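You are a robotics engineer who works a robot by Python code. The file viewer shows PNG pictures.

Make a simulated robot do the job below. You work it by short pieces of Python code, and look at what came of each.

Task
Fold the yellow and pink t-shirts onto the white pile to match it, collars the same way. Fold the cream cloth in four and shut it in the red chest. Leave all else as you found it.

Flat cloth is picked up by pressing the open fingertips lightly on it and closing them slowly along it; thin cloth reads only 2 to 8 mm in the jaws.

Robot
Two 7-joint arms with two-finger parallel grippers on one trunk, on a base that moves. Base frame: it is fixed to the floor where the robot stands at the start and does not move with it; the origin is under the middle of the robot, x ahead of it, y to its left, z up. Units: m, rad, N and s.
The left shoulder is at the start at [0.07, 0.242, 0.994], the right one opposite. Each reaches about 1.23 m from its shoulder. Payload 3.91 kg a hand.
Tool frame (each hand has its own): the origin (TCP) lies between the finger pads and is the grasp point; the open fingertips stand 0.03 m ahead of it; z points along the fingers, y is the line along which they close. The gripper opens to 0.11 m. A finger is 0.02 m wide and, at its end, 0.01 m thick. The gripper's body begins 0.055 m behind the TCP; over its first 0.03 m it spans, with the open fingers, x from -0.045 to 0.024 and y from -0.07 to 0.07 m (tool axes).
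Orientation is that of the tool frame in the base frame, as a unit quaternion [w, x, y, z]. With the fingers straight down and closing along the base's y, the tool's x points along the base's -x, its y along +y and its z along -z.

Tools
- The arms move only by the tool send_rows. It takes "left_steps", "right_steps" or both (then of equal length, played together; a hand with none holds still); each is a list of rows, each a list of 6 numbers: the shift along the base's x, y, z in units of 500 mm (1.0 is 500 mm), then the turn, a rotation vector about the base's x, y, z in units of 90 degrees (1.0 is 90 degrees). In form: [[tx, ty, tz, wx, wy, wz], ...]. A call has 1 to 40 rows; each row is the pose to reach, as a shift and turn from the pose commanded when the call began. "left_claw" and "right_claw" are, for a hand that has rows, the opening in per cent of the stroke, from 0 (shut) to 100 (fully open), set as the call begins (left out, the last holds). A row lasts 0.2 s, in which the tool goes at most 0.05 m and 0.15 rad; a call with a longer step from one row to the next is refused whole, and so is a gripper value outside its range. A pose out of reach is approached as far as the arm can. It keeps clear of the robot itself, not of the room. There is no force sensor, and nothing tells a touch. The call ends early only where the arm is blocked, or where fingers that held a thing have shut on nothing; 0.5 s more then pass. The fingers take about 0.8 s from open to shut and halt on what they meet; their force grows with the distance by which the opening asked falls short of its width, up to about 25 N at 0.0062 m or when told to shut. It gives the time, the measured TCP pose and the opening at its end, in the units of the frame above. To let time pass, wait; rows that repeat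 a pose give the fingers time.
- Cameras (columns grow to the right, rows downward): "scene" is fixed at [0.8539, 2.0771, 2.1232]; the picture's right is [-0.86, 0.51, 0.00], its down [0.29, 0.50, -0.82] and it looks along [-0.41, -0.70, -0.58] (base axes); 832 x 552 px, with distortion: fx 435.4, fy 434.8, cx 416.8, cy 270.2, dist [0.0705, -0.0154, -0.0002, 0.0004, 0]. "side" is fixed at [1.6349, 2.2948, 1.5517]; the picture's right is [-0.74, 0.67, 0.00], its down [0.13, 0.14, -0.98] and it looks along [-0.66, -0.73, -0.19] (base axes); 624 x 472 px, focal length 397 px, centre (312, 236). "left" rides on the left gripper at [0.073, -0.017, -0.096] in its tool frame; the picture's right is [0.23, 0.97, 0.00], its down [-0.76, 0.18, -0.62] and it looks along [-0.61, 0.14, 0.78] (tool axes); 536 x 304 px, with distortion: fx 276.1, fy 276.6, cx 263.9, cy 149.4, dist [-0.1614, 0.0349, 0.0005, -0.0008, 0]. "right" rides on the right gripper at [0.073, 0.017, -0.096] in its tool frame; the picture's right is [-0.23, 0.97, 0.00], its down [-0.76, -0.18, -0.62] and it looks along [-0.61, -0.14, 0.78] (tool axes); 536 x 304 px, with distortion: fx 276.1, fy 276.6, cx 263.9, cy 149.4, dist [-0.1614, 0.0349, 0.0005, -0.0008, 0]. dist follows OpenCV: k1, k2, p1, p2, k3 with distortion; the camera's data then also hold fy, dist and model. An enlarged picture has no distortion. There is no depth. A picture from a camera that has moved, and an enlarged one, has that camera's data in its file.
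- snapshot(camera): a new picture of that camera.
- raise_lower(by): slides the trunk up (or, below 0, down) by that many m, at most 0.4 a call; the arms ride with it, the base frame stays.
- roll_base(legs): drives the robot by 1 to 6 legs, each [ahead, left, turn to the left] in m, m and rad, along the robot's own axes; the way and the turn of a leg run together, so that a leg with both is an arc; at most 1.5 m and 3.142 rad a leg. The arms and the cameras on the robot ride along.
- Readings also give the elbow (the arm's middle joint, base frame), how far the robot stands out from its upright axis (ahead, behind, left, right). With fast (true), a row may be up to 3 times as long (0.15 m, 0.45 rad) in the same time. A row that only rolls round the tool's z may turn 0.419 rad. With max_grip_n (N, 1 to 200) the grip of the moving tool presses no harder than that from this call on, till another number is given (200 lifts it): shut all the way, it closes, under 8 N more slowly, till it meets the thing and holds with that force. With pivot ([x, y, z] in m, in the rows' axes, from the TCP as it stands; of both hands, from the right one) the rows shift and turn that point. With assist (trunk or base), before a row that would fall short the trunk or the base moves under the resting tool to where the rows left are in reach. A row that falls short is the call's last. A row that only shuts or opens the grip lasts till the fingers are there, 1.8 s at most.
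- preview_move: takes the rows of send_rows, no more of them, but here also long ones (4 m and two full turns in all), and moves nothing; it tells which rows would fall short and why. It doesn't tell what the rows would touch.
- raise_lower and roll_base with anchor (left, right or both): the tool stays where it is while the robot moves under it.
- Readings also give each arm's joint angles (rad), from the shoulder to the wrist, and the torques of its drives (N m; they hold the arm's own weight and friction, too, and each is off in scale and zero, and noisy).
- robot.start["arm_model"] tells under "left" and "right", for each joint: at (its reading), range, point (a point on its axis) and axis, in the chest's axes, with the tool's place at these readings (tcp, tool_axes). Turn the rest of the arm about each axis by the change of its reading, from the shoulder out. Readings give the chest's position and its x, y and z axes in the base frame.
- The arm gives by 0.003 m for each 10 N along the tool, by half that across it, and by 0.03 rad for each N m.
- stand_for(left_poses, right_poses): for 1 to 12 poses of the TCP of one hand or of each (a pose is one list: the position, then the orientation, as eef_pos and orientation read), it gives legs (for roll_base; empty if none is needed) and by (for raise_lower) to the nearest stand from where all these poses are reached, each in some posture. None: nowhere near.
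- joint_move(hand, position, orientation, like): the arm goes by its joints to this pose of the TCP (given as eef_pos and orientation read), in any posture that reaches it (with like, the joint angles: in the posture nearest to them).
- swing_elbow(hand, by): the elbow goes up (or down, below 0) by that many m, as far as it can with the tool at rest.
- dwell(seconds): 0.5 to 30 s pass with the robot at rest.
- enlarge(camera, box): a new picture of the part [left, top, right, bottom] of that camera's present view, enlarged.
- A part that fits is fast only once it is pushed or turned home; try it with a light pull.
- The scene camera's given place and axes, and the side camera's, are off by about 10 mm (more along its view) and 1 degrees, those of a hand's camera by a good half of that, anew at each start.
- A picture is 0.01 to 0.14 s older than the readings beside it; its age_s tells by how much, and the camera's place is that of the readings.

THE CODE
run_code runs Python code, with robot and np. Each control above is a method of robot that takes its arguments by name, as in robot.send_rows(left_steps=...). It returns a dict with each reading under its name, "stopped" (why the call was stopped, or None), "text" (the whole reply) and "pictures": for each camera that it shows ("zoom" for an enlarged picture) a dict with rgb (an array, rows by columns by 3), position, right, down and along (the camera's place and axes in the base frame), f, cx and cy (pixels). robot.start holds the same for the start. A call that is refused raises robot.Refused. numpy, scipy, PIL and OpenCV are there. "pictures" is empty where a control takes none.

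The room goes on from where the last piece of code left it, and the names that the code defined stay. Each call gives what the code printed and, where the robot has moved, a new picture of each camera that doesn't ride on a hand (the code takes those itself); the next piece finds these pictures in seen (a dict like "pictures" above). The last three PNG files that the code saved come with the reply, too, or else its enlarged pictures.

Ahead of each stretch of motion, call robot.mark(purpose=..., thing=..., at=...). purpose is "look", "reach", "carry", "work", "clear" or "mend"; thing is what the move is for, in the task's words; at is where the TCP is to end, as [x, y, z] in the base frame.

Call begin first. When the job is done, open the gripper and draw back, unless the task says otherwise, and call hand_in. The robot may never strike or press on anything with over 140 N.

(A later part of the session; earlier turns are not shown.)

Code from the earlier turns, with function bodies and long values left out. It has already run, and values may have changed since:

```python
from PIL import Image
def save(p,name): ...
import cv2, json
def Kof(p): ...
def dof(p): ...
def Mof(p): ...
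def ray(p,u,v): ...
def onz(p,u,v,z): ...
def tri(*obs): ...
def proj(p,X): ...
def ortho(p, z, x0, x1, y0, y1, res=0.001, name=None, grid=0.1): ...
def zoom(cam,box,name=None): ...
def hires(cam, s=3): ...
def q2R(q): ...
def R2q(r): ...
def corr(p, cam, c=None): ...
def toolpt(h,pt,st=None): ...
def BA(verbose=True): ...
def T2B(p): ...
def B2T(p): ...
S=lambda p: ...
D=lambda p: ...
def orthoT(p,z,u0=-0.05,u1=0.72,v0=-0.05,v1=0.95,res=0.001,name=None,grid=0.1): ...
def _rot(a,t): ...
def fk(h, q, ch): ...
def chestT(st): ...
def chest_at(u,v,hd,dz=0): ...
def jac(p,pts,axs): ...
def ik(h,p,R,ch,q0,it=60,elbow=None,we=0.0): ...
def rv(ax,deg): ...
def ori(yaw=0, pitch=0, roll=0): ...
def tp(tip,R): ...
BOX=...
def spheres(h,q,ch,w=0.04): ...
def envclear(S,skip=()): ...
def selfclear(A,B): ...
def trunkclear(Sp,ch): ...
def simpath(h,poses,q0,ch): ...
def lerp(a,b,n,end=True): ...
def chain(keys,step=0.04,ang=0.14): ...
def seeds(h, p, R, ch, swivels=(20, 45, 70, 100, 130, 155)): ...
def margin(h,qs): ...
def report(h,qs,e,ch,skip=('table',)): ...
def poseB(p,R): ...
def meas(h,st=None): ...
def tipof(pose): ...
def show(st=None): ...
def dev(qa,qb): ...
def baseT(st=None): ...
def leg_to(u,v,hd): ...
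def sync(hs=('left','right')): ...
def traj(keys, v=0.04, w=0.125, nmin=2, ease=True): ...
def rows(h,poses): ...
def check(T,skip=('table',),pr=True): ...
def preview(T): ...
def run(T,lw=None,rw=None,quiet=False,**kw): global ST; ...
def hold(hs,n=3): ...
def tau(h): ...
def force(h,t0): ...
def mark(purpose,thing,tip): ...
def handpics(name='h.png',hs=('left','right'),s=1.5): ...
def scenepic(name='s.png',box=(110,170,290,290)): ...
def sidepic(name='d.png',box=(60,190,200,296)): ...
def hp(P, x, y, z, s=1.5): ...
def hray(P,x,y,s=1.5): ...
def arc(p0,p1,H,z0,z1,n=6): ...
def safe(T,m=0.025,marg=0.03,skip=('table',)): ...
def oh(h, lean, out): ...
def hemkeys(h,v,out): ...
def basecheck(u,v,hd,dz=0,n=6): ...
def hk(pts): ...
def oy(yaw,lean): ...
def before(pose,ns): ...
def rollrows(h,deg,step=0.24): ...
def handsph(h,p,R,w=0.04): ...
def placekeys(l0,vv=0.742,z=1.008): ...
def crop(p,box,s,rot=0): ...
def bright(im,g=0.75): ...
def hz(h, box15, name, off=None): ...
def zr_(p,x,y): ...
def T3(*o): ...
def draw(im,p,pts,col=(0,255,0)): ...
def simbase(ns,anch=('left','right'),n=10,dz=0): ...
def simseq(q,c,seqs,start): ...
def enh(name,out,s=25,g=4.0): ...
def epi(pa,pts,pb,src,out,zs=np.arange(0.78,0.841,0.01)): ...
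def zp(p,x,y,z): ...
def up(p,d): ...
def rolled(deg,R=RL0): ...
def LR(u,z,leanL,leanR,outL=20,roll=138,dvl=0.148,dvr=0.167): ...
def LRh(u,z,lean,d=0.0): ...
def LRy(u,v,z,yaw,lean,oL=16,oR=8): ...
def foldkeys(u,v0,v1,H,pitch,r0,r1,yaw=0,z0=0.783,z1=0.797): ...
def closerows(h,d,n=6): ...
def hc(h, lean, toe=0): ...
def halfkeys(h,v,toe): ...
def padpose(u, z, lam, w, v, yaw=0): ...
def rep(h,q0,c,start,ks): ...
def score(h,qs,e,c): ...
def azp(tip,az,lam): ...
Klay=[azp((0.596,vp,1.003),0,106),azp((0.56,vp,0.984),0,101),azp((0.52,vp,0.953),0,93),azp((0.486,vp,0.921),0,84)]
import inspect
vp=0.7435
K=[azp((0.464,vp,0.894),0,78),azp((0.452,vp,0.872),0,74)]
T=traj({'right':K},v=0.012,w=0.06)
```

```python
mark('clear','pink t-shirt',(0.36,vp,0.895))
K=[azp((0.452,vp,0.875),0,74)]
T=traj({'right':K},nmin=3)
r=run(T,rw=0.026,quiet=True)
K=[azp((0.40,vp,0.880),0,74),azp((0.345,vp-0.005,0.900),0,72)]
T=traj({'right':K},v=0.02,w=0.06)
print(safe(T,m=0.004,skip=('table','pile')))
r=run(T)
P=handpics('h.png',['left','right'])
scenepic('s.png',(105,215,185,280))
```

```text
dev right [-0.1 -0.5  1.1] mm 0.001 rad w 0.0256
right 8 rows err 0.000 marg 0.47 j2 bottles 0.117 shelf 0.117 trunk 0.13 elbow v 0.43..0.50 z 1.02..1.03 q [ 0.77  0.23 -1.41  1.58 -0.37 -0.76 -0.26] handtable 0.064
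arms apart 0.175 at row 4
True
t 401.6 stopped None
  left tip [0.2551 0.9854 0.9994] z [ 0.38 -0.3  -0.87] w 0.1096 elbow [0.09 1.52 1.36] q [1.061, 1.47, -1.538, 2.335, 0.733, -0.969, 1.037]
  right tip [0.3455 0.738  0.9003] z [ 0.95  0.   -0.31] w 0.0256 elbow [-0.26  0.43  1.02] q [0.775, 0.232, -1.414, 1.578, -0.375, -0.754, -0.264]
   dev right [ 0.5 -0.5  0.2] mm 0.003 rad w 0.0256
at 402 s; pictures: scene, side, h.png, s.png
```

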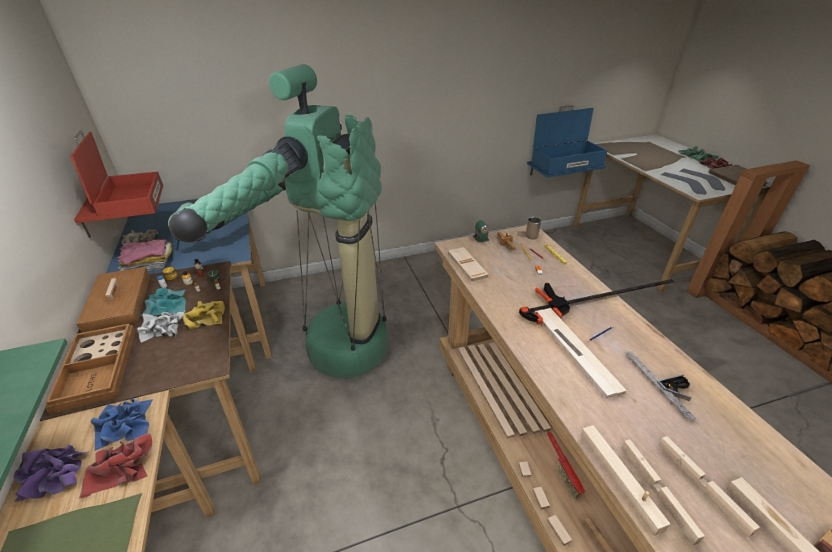

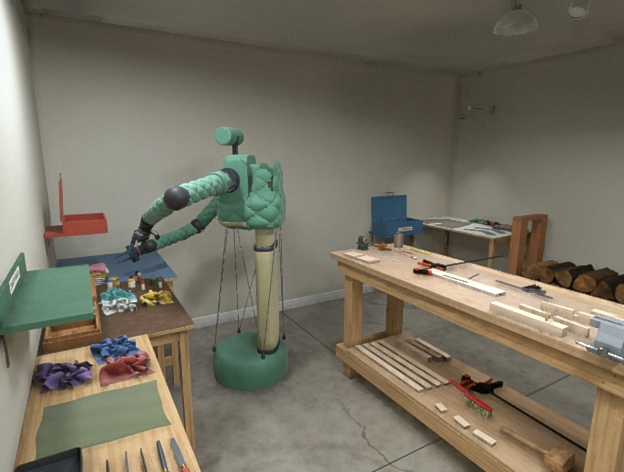

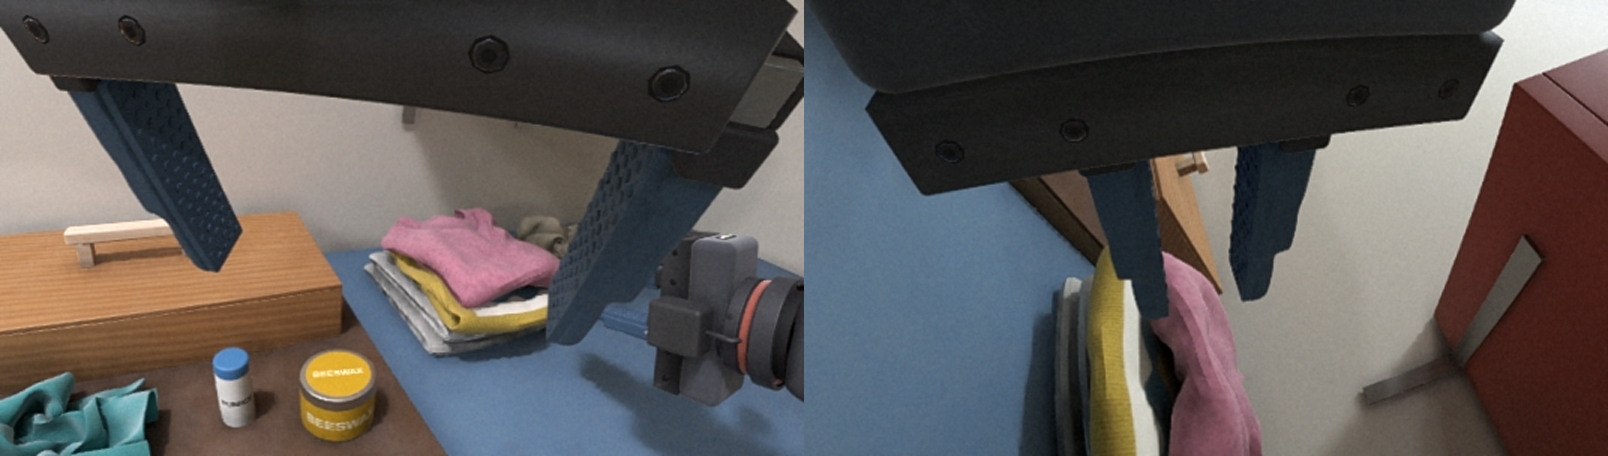

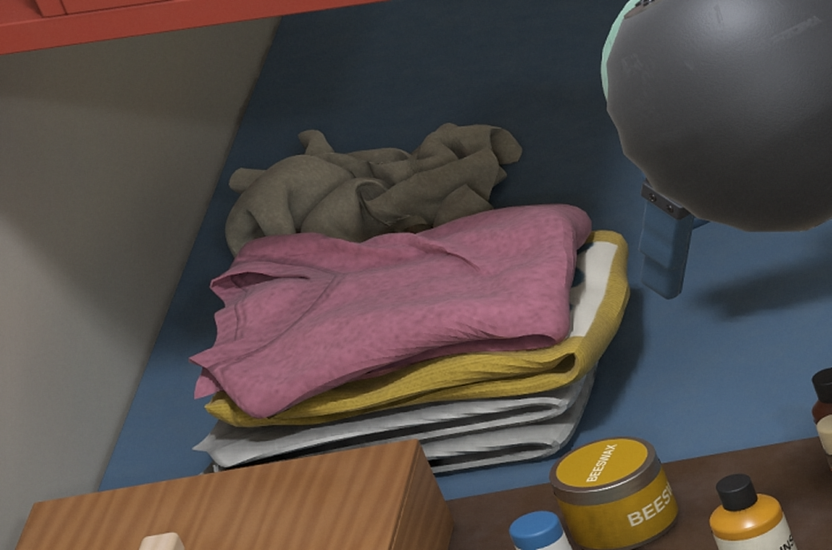

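```python
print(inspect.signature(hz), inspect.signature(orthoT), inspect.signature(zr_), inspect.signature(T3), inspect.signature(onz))
pl=hz('left',(340,170,620,370),'z1.png')
sidepic('d.png',(70,245,135,295))
ps=scenepic('s.png',(105,215,185,280))
orthoT(ps,0.875,0.35,0.70,0.60,0.90,0.0005,'o.png',0.05)
```

```text
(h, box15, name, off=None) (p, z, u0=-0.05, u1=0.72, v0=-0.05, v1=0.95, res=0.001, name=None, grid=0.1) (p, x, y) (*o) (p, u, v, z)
at 402 s; pictures: d.png, s.png, o.png
```

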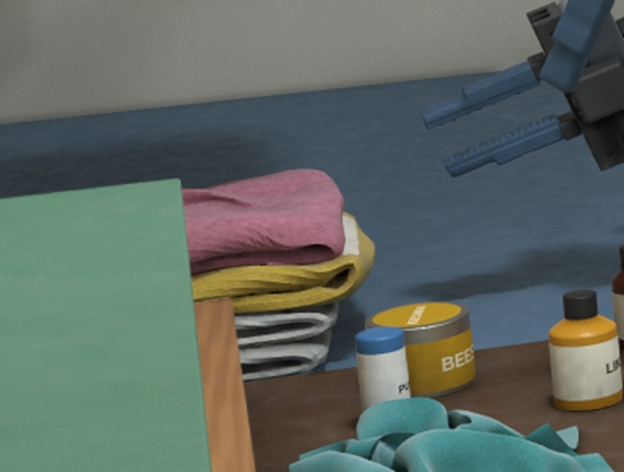

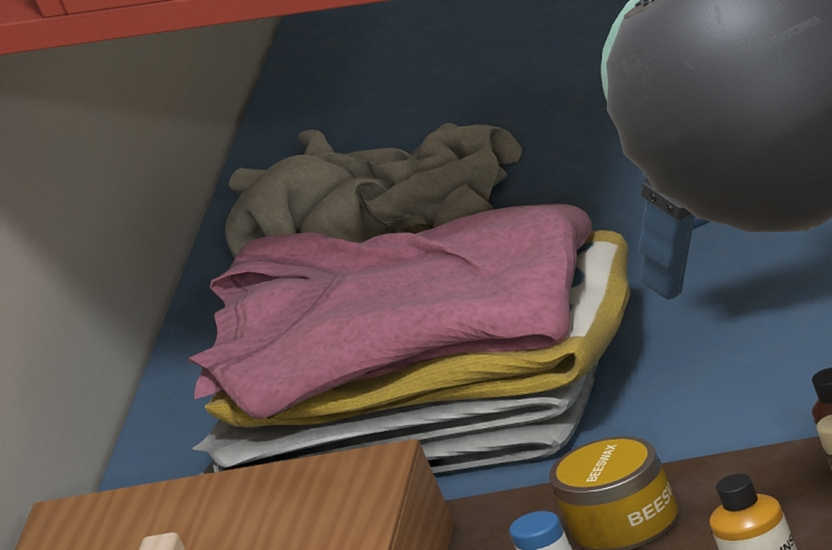

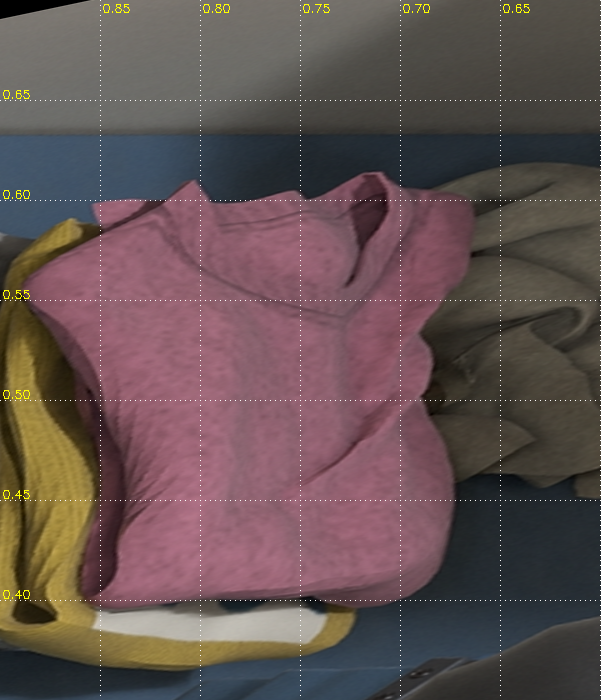

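View z1.png

```text
The path z1.png is not an absolute path, it should start with `/`. Maybe you meant /z1.png?
```

```python
import os
print(os.getcwd())
pl=hz('left',(340,170,620,370),'z1.png')
pr=hz('right',(230,230,500,456),'z2.png')
```

```text
/workdir/runs/start0
Traceback (most recent call last):
  File "code182", line 5, in <module>
    pr=hz('right',(230,230,500,456),'z2.png')
  File "code77", line 8, in hz
    p=corr(zoom(h,b),h); im=cv2.resize(bright(p['rgb'])[::-1,::-1],None,fx=2,fy=2,interpolation=cv2.INTER_CUBIC); Image.fromarray(im).save(name); return p
           ~~~~^^^^^
  File "code5", line 3, in zoom
    p=robot.enlarge(camera=cam,box=[int(b) for b in box])['pictures']['zoom']
      ~~~~~~~~~~~~~^^^^^^^^^^^^^^^^^^^^^^^^^^^^^^^^^^^^^^
Refused: 737 is not a number from 0 to 536
at 402 s; pictures: z1.png
```

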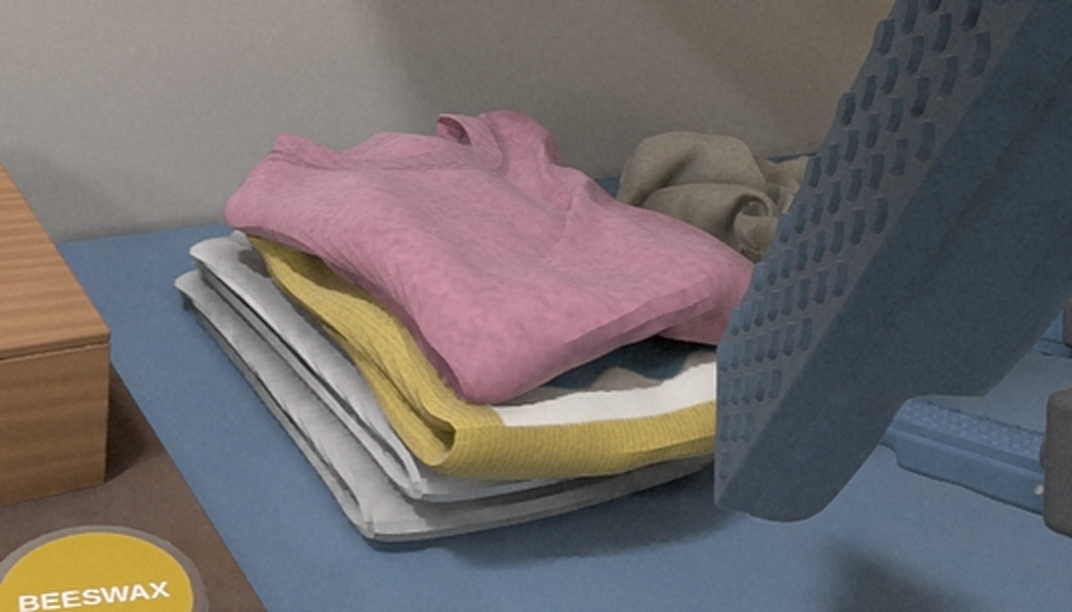

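```python
BOX['pile']=([0.385,0.655,0.78],[0.62,0.83,0.90])
pc=scenepic('s.png',(121,224,161,251))
im=np.array(Image.open('s.png')).astype(float)
im=np.clip((im/255)**0.8*1.6*255,0,255).astype(np.uint8)
Image.fromarray(cv2.resize(im,None,fx=1.5,fy=1.5,interpolation=cv2.INTER_CUBIC)).save('s2.png')
ps=scenepic('s.png',(105,215,185,280))
o=orthoT(ps,0.80,0.40,0.72,0.30,0.70,0.0005,'o.png',0.05)
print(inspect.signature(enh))
```

```text
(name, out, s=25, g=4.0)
at 402 s; pictures: s2.png, s.png, o.png
```

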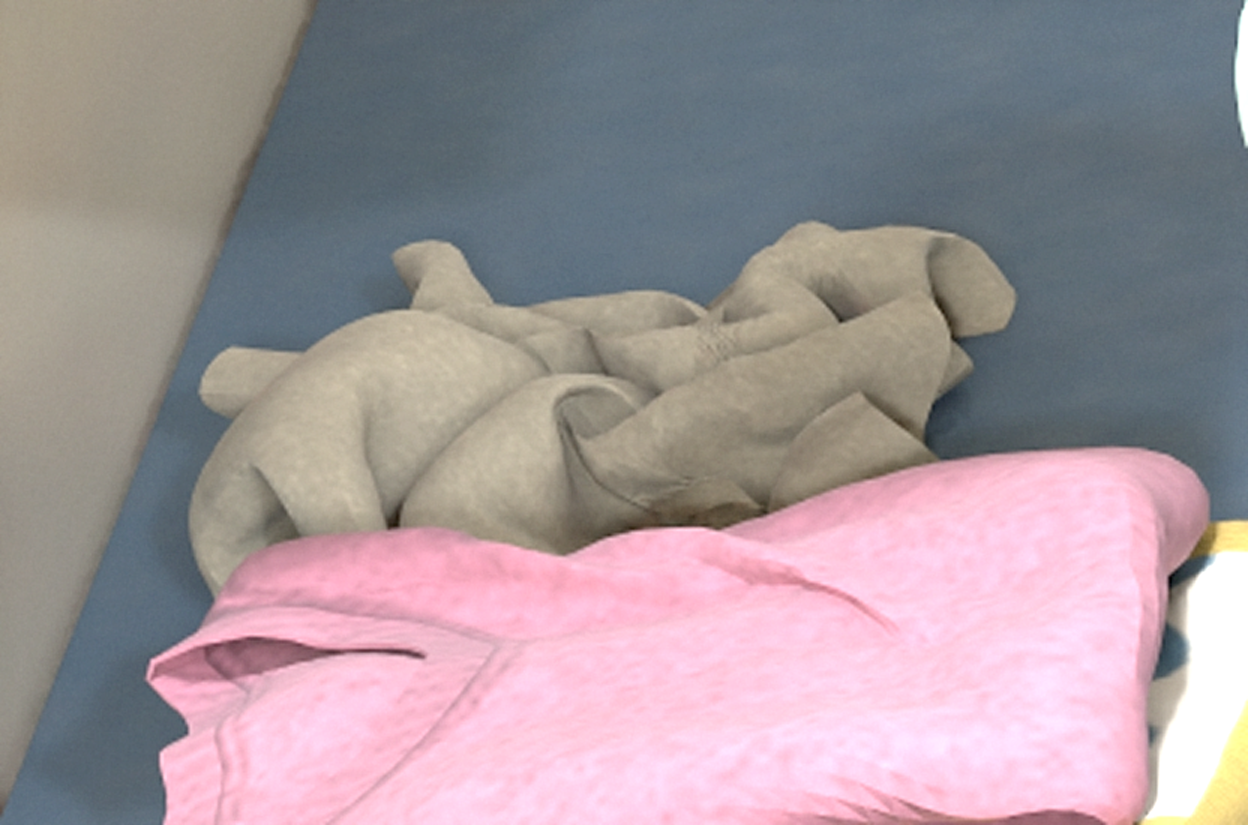

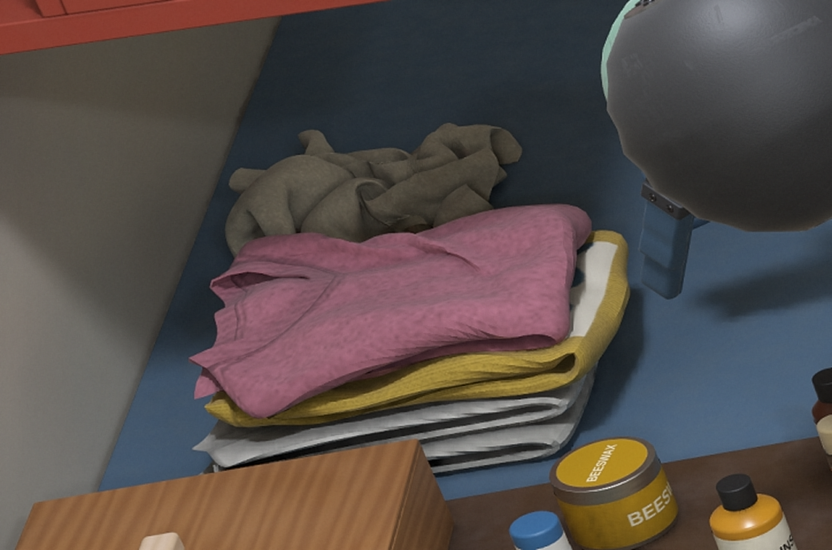

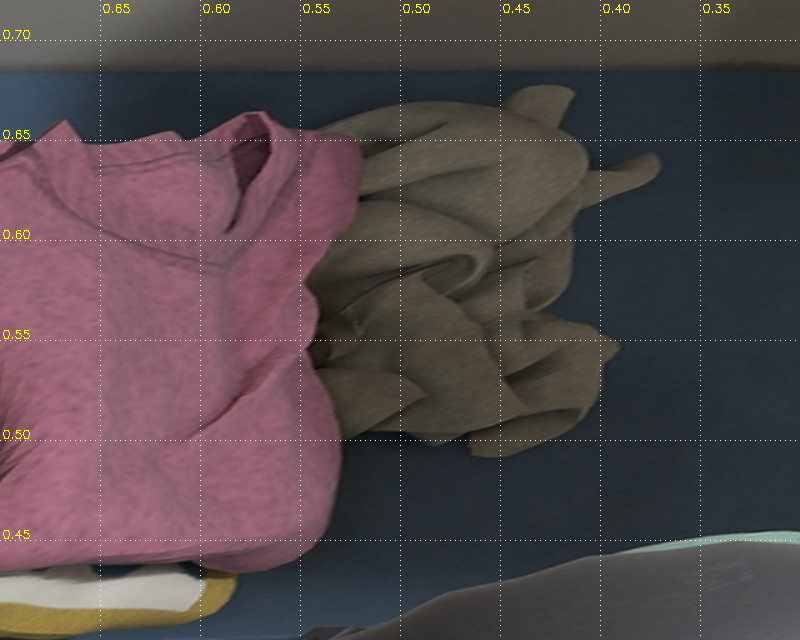

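```python
K1=[azp((0.372,0.738,0.925),0,78),azp((0.452,0.738,0.925),0,82),azp((0.458,0.738,0.905),0,82)]
K2=[azp((0.458,0.738,0.872),0,82)]
K3=[azp((0.455,0.735,0.925),0,80),azp((0.40,0.60,0.95),-5,65),azp((0.40,0.45,0.90),-5,40)]
T=traj({'right':K1+K2+K3},v=0.03,w=0.1)
print(safe(T,m=0.004,skip=('table','pile')))
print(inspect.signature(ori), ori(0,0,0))
print(azp((0.40,0.45,0.90),-5,40))
```

```text
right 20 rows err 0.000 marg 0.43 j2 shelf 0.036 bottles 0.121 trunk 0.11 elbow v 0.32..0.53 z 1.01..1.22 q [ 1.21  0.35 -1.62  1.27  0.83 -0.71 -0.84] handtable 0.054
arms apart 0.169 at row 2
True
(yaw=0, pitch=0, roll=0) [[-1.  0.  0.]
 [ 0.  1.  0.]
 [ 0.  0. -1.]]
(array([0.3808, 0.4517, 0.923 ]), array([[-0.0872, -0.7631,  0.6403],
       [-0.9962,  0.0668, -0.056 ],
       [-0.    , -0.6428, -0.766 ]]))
at 402 s; pictures: scene, side
```

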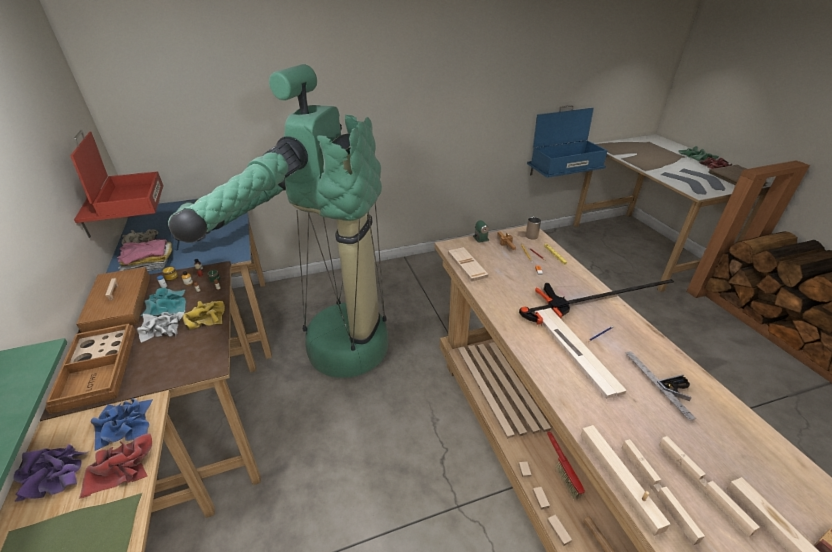

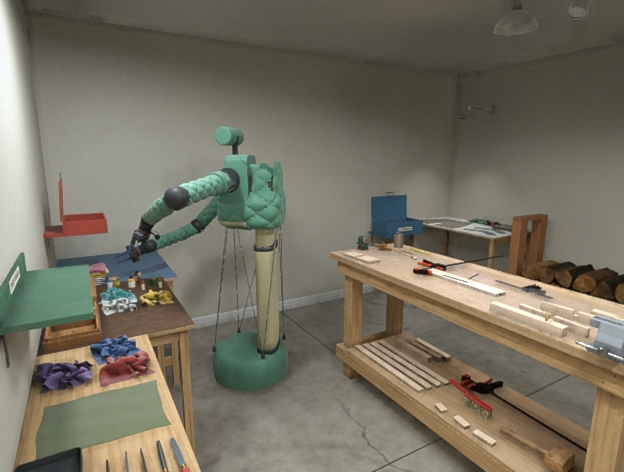

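```python
mark('work','pink t-shirt',(0.458,0.738,0.872))
T=traj({'right':K1+K2},v=0.025,w=0.1)
print(safe(T,m=0.004,skip=('table','pile')))
r=run(T,rw=0.0)
scenepic('s1.png',(105,215,185,280))
mark('reach','cream cloth',(0.40,0.45,0.90))
T=traj({'right':K3[:1]},v=0.025,w=0.1)
T=traj({'right':K3},v=0.035,w=0.1)
print(safe(T,m=0.004,skip=('table','pile')))
r=run(T)
P=handpics('h.png',['left','right'])
ps=scenepic('s.png',(105,215,185,280))
```

```text
right 9 rows err 0.000 marg 0.43 j2 shelf 0.077 brown 0.118 trunk 0.10 elbow v 0.43..0.53 z 1.00..1.02 q [ 0.72  0.02 -1.27  1.17 -0.83 -0.49  0.03] handtable 0.047
arms apart 0.169 at row 2
True
t 403.8 stopped None
  left tip [0.2551 0.9856 0.9996] z [ 0.38 -0.3  -0.87] w 0.1096 elbow [0.09 1.52 1.36] q [1.061, 1.47, -1.538, 2.335, 0.73, -0.97, 1.038]
  right tip [0.458  0.7368 0.8721] z [ 0.99  0.01 -0.14] w 0.0 elbow [-0.21  0.52  1.  ] q [0.724, 0.03, -1.271, 1.171, -0.827, -0.482, 0.021]
   dev right [ 0.1 -1.3  0.2] mm 0.008 rad w 0.0
right 13 rows err 0.000 marg 0.44 j2 shelf 0.037 bottles 0.123 trunk 0.11 elbow v 0.32..0.52 z 1.01..1.22 q [ 1.21  0.36 -1.63  1.27  0.83 -0.7  -0.83] handtable 0.065
arms apart 0.177 at row 2
True
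t 407.7 stopped None
  left tip [0.2552 0.9854 0.9994] z [ 0.38 -0.3  -0.87] w 0.1096 elbow [0.09 1.52 1.36] q [1.059, 1.473, -1.539, 2.335, 0.73, -0.963, 1.037]
  right tip [0.4    0.4499 0.9004] z [ 0.64 -0.05 -0.77] w 0.0 elbow [-0.21  0.31  1.22] q [1.222, 0.356, -1.644, 1.276, 0.826, -0.703, -0.815]
   dev right [-0.  -0.2  0.4] mm 0.004 rad w 0.0
at 408 s; pictures: scene, side, s1.png, h.png, s.png
```

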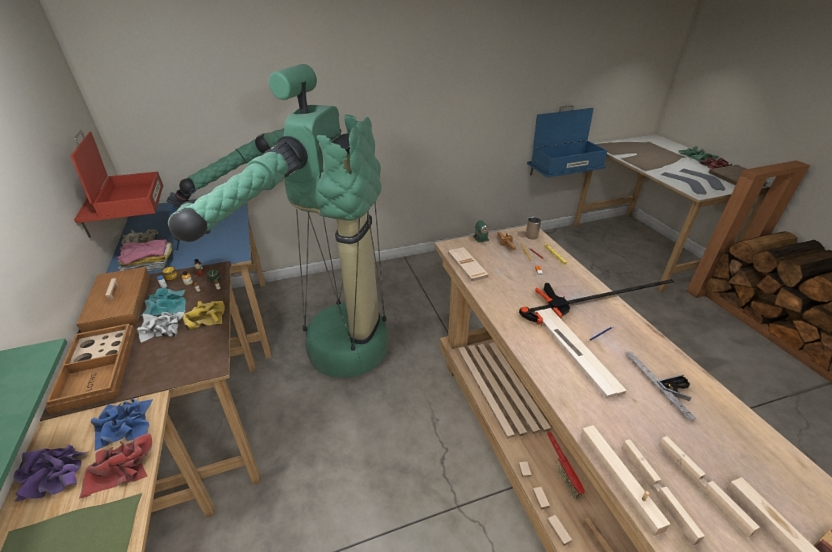

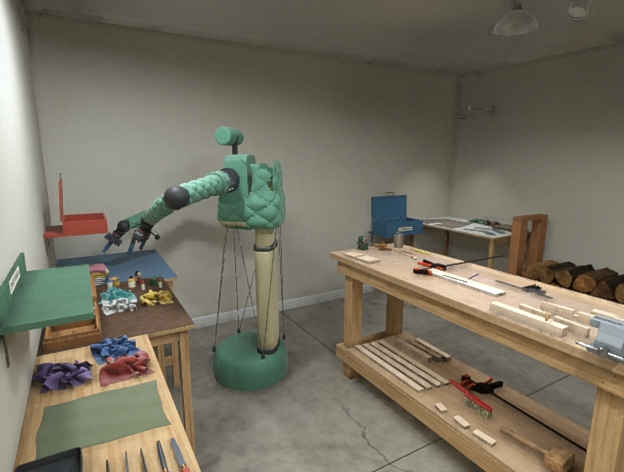

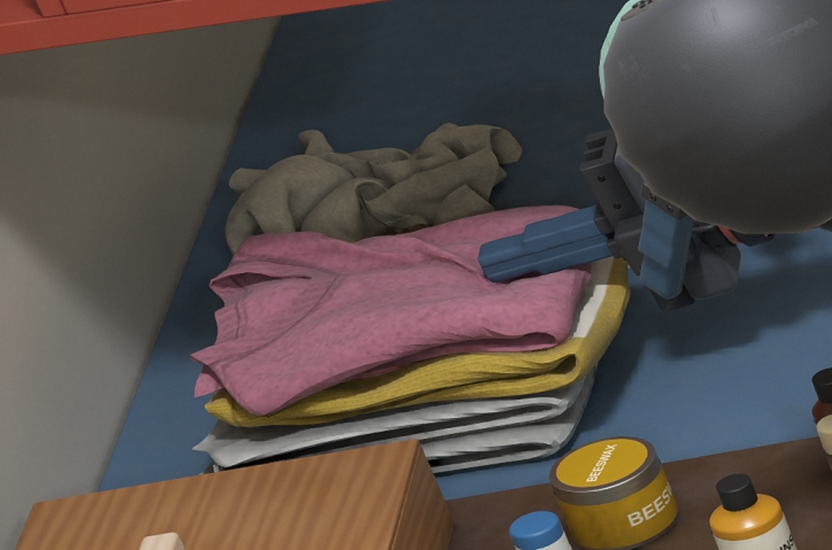

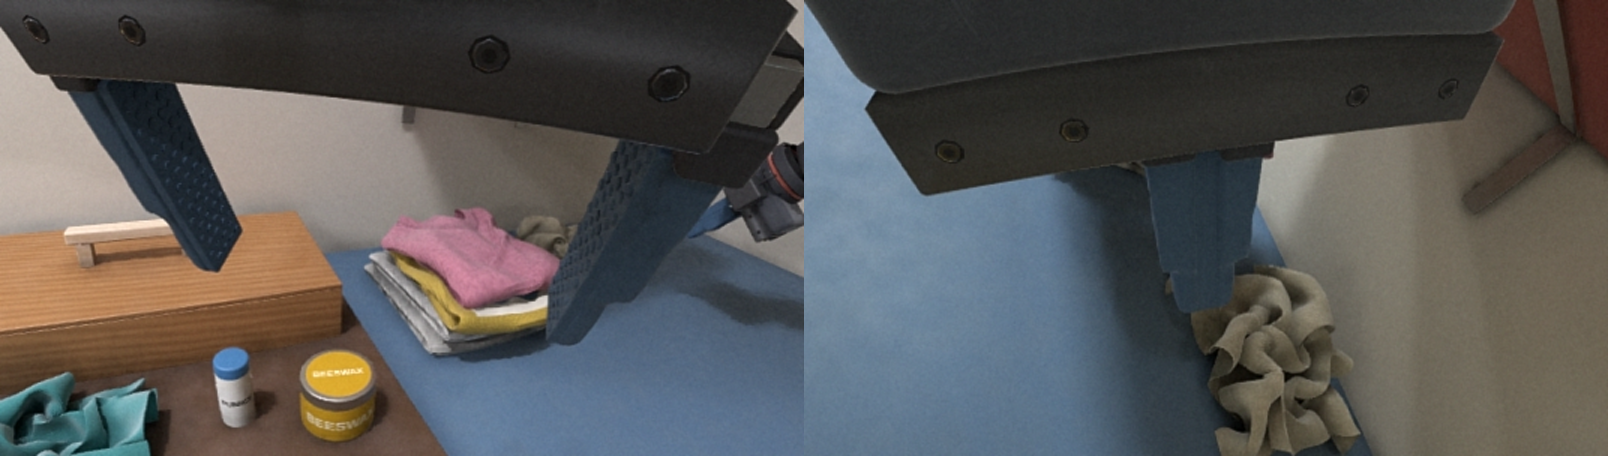

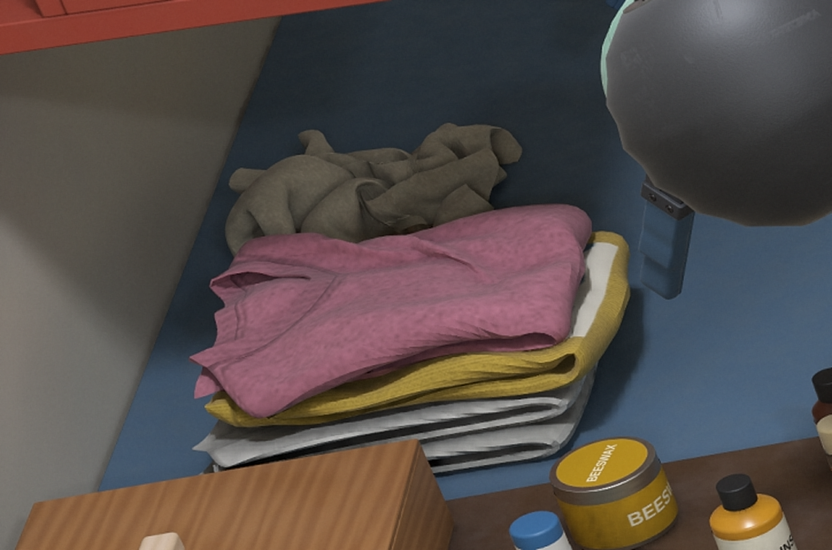

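```python
pr=hz('right',(1130,240,1400,456),'z2.png')
print(pr['rgb'].shape)
enh('z2.png','z3.png',s=60,g=2.0)
```

```text
(306, 536, 3)
at 408 s; pictures: z2.png, z3.png
```

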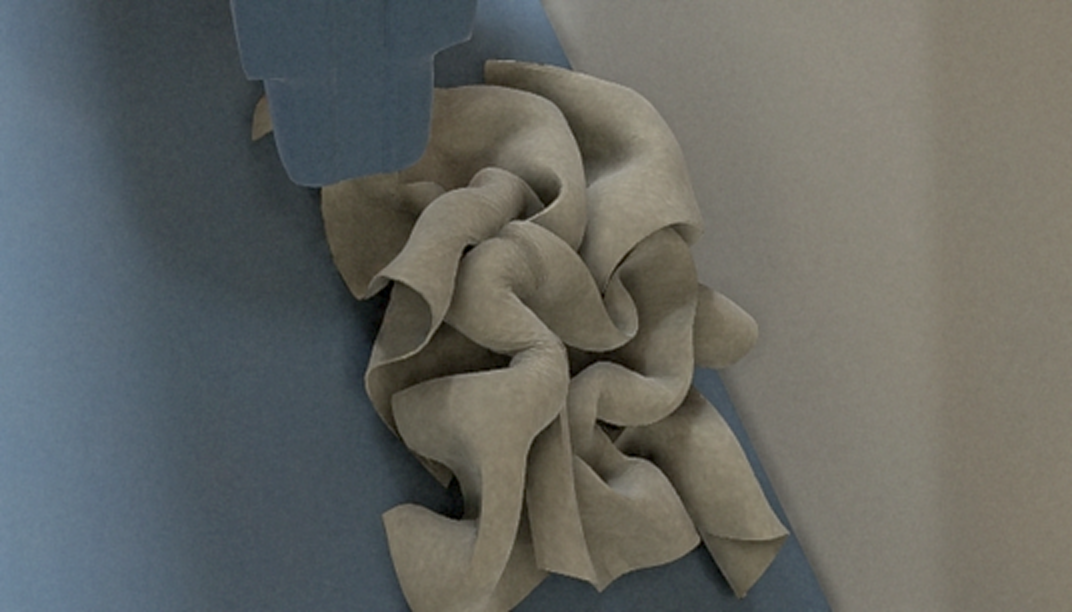

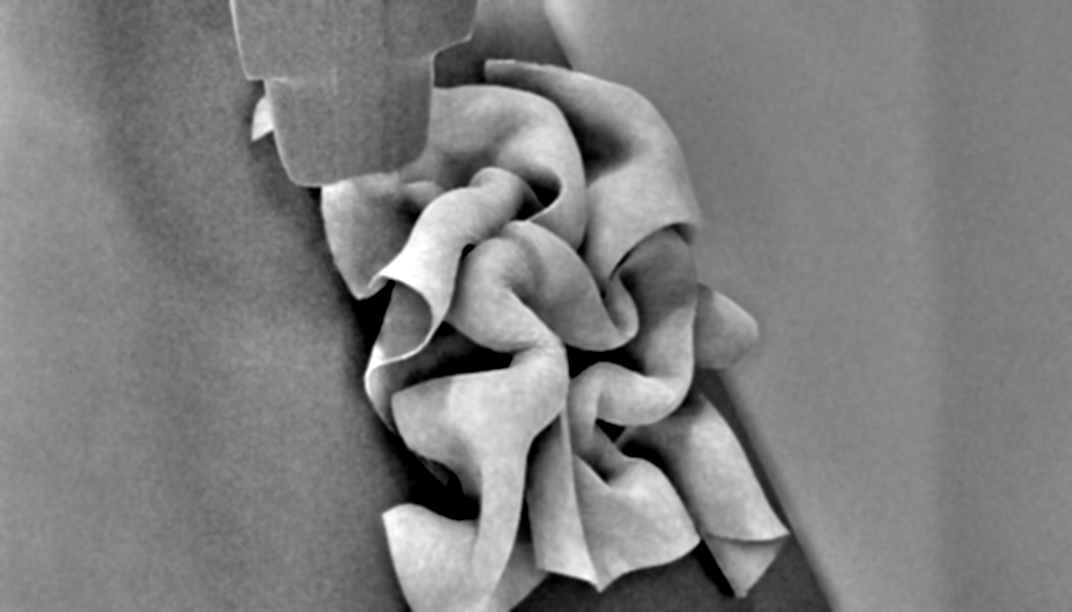

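```python
mark('reach','cream cloth',(0.455,0.385,0.865))
T=traj({'right':[azp((0.455,0.385,0.865),-8,28)]},v=0.03,w=0.1)
print(safe(T,m=0.02))
r=run(T,rw=0.05)
P=handpics('h.png',['left','right'])
pr2=hz('right',(1030,170,1500,456),'z2.png')
```

```text
right 6 rows err 0.000 marg 0.57 j2 shelf 0.017 pile 0.173 trunk 0.21 elbow v 0.32..0.39 z 1.23..1.23 q [ 1.24  0.16 -1.64  0.81  1.25 -0.79 -1.24] handtable 0.119
arms apart 0.335 at row 0
NOT SAFE every row is in reach
False
t 409.2 stopped None
  left tip [0.2552 0.9854 0.9994] z [ 0.38 -0.3  -0.87] w 0.1096 elbow [0.09 1.52 1.36] q [1.059, 1.473, -1.538, 2.339, 0.728, -0.967, 1.038]
  right tip [0.4551 0.3856 0.8643] z [ 0.46 -0.06 -0.88] w 0.0499 elbow [-0.13  0.39  1.22] q [1.23, 0.168, -1.613, 0.815, 1.227, -0.794, -1.243]
   dev right [ 0.1  0.5 -0.7] mm 0.005 rad w 0.0499
at 409 s; pictures: scene, side, h.png, z2.png
```

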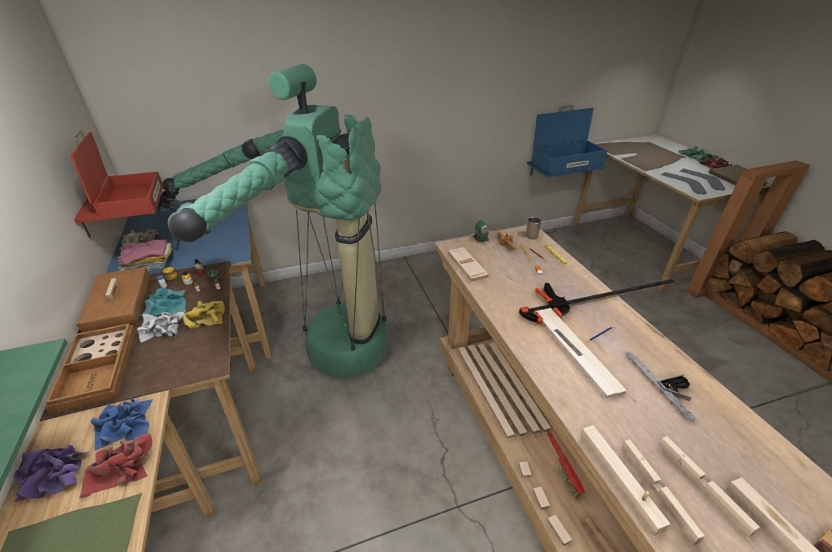

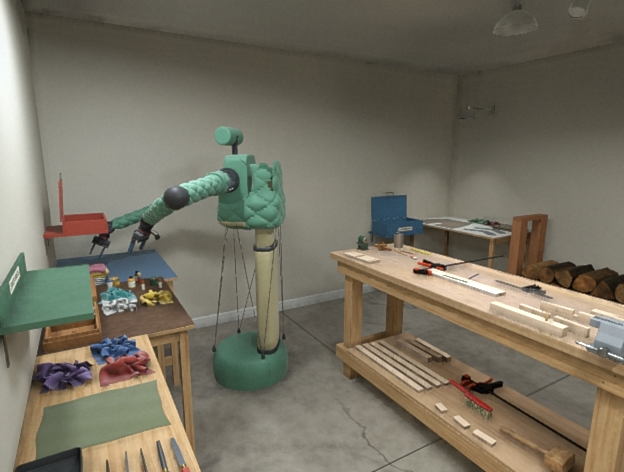

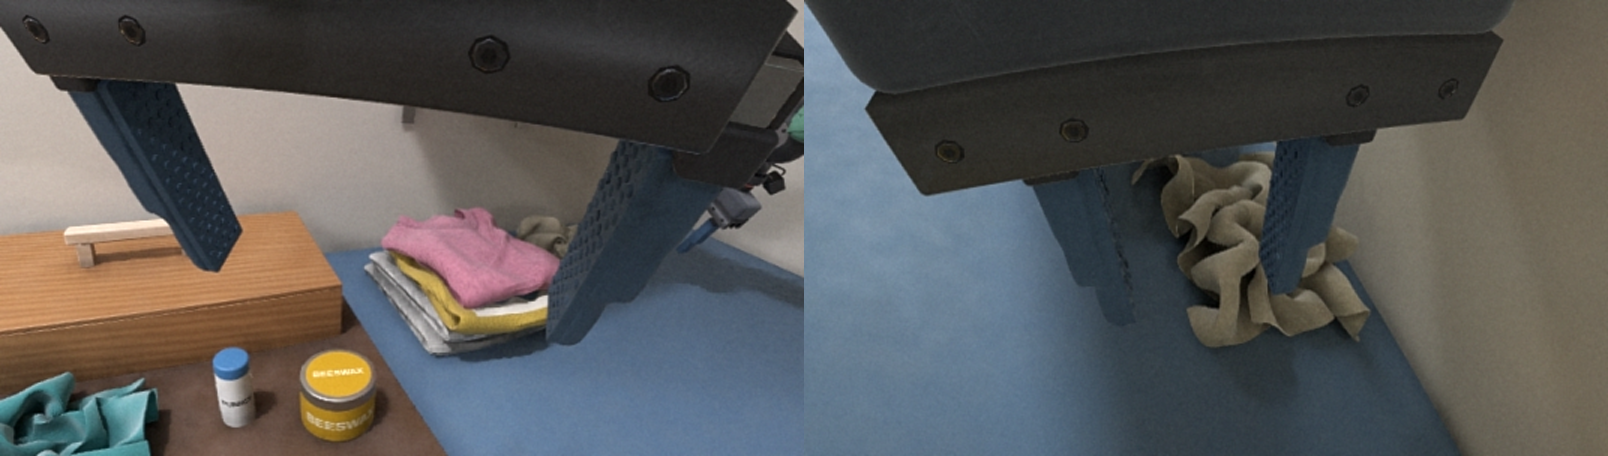

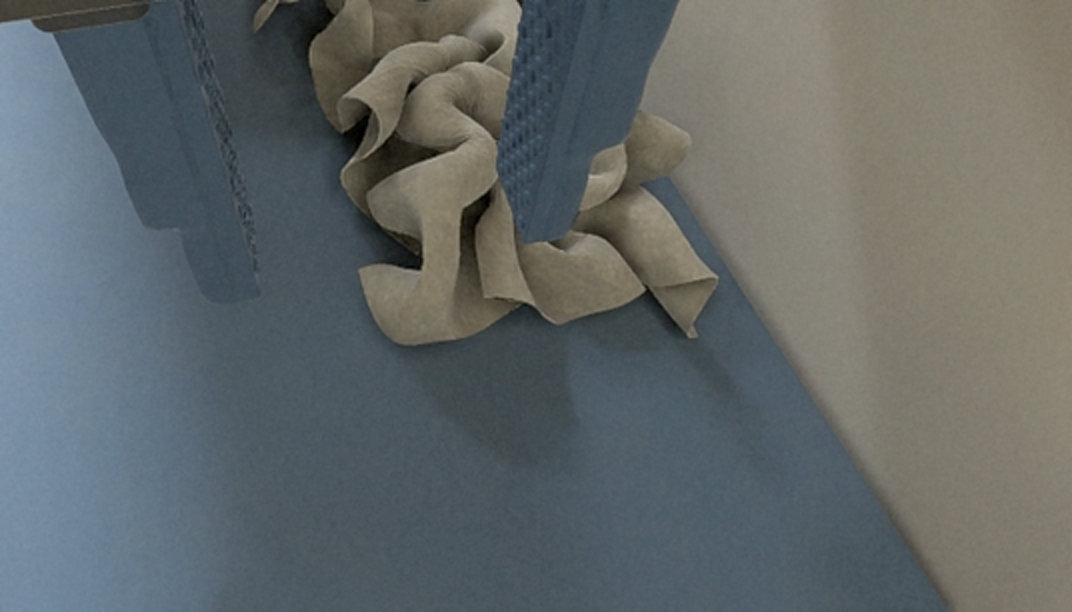

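```python
pr3=hz('right',(1150,235,1330,365),'z3.png')
print(zr_(pr,384,513))
print(T3(zr_(pr,384,513),zr_(pr2,360,270)))
print(T3(zr_(pr,742,597),zr_(pr2,694,337)))
print(T3(zr_(pr,600,590),zr_(pr2,558,324)))
print(T3(zr_(pr,255,138),zr_(pr2,256,30)))
print(T3(zr_(pr,360,298),zr_(pr2,343,132)))
print(T3(zr_(pr,788,534),zr_(pr2,718,279)))
print(T3(zr_(pr,392,396),zr_(pr2,368,195)))
print(zp(pr2,405,345,0.785),zp(pr2,405,345,0.80))
```

```text
({'position': array([ 0.778 , -0.668 ,  0.9938]), 'right': array([-0.6381,  0.4442, -0.6289]), 'down': array([-0.0287,  0.8025,  0.596 ]), 'along': array([ 0.7694,  0.3984, -0.4993]), 'f': 540.4, 'cx': 348.2, 'cy': 318.8, 'age_s': 0.087, 'rgb': array([[[ 97,  89,  73],
        [ 98,  92,  75],
        [100,  94,  77],
        ...,
        [ 86, 107, 129],
        [ 87, 107, 130],
        [ 85, 105, 127]],

       [[ 99,  93,  75],
        [100,  95,  78],
        [103,  98,  81],
        ...,
        [ 86, 106, 128],
        [ 82, 103, 126],
        [ 83, 104, 126]],

       [[ 99,  94,  76],
        [100,  94,  77],
        [102,  96,  79],
        ...,
        [ 86, 106, 125],
        [ 83, 105, 126],
        [ 83, 105, 127]],

       ...,

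       [[102,  95,  81],
        [102,  95,  79],
        [104,  97,  81],
        ...,
        [ 72,  90, 109],
        [ 72,  91, 109],
        [ 68,  90, 107]],

       [[102,  96,  82],
        [104,  98,  81],
        [104,  98,  81],
        ...,
        [ 69,  88, 107],
        [ 69,  88, 106],
        [ 68,  90, 106]],

       [[104, 102,  86],
        [105,  98,  83],
        [102,  95,  80],
        ...,
        [ 68,  87, 107],
        [ 70,  89, 107],
        [ 71,  91, 107]]], shape=(306, 536, 3), dtype=uint8)}, 343.25, 48.75)
[0.5052 0.4229 0.7778] [0.0004 0.0004]
[0.5052 0.4229 0.7778]
[0.6479 0.38   0.7773] [0.0005 0.0005]
[0.6479 0.38   0.7773]
[0.5768 0.3932 0.7794] [0.0008 0.0008]
[0.5768 0.3932 0.7794]
[0.4959 0.5315 0.7788] [0.0009 0.0009]
[0.4959 0.5315 0.7788]
[0.5169 0.4792 0.7807] [0.0005 0.0005]
[0.5169 0.4792 0.7807]
[0.6402 0.3907 0.806 ] [0.0004 0.0004]
[0.6402 0.3907 0.806 ]
[0.5173 0.4506 0.7808] [0.0003 0.0003]
[0.5173 0.4506 0.7808]
[0.5069 0.3926 0.785 ] [0.496  0.3867 0.8   ]
at 409 s; pictures: z3.png
```

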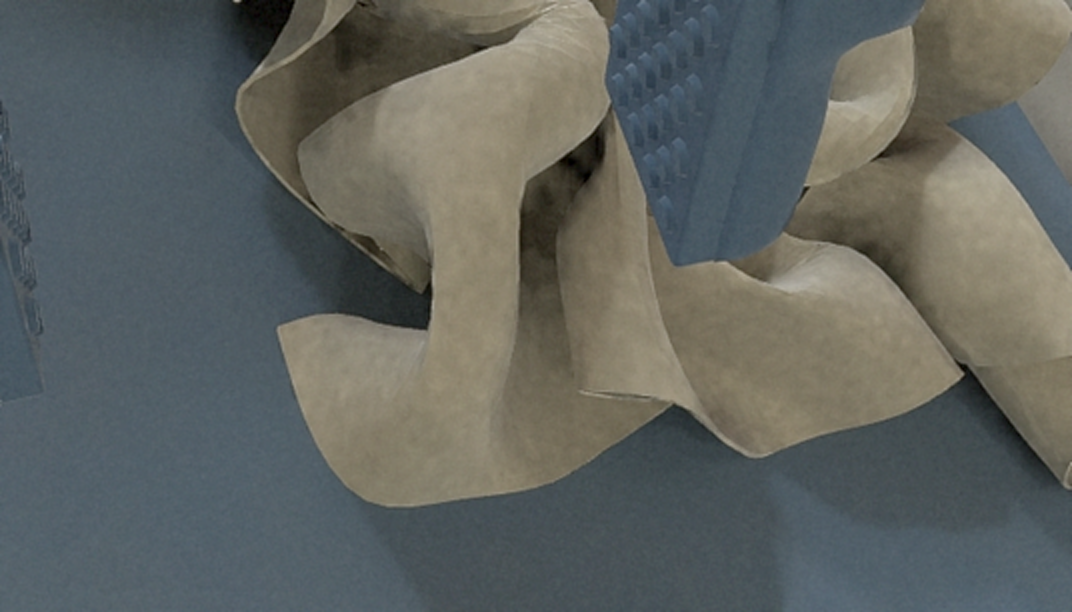

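```python
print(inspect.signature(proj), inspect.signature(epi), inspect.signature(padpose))
def tri_curve(pA,ptsA,pB,ptsB):
    # for each point in A find closest ray pair along polyline B
    B=np.array(ptsB,float); dense=np.concatenate([np.linspace(B[i],B[i+1],30) for i in range(len(B)-1)])
    def ray(p,x,y):
        d=p['along']+(x-p['cx'])/p['f']*p['right']+(y-p['cy'])/p['f']*p['down']; return np.array(p['position']),d/np.linalg.norm(d)
    out=[]
    for a in ptsA:
        o1,d1=ray(pA,*a); res=[]
        for b in dense:
            o2,d2=ray(pB,*b); n=np.cross(d1,d2); e=(o2-o1)@n/np.linalg.norm(n)
            t=np.linalg.lstsq(np.c_[d1,-d2],o2-o1,rcond=None)[0]; res.append((e,o1+t[0]*d1))
        es=np.array([r_[0] for r_ in res]); idx=[i for i in range(len(es)-1) if es[i]*es[i+1]<=0] or [int(np.argmin(abs(es)))]
        out.append([(np.round(B2T(res[i][1]),4),round(es[i],4)) for i in idx])
    return out
A=[zr_(pr3,x,y)[1:] for x,y in [(280,328),(300,395),(330,455),(375,503),(450,500),(550,483),(620,440),(670,405)]]
Bp=[(x/1.5,y/1.5) for x,y in [(955,336),(1003,330),(1017,297),(985,255),(940,233),(850,232),(810,222),(780,240),(740,275),(712,308)]]
for o in tri_curve(pr3,A,pc,Bp): print(o)
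```

```text
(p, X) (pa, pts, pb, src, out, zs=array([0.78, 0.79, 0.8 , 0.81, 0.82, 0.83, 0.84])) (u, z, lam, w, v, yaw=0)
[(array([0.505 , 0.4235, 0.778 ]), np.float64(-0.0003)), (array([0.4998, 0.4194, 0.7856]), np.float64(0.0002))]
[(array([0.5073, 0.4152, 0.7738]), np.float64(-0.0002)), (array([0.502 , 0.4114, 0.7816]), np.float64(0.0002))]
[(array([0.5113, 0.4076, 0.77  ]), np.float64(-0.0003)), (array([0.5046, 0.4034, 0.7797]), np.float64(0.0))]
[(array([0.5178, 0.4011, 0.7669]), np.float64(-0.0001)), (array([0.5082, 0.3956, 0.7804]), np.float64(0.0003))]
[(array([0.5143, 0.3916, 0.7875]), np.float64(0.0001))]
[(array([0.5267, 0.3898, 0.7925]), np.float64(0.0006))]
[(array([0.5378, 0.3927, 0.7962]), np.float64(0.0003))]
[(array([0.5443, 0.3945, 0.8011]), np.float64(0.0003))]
at 409 s; pictures: none, as the robot has not moved
```

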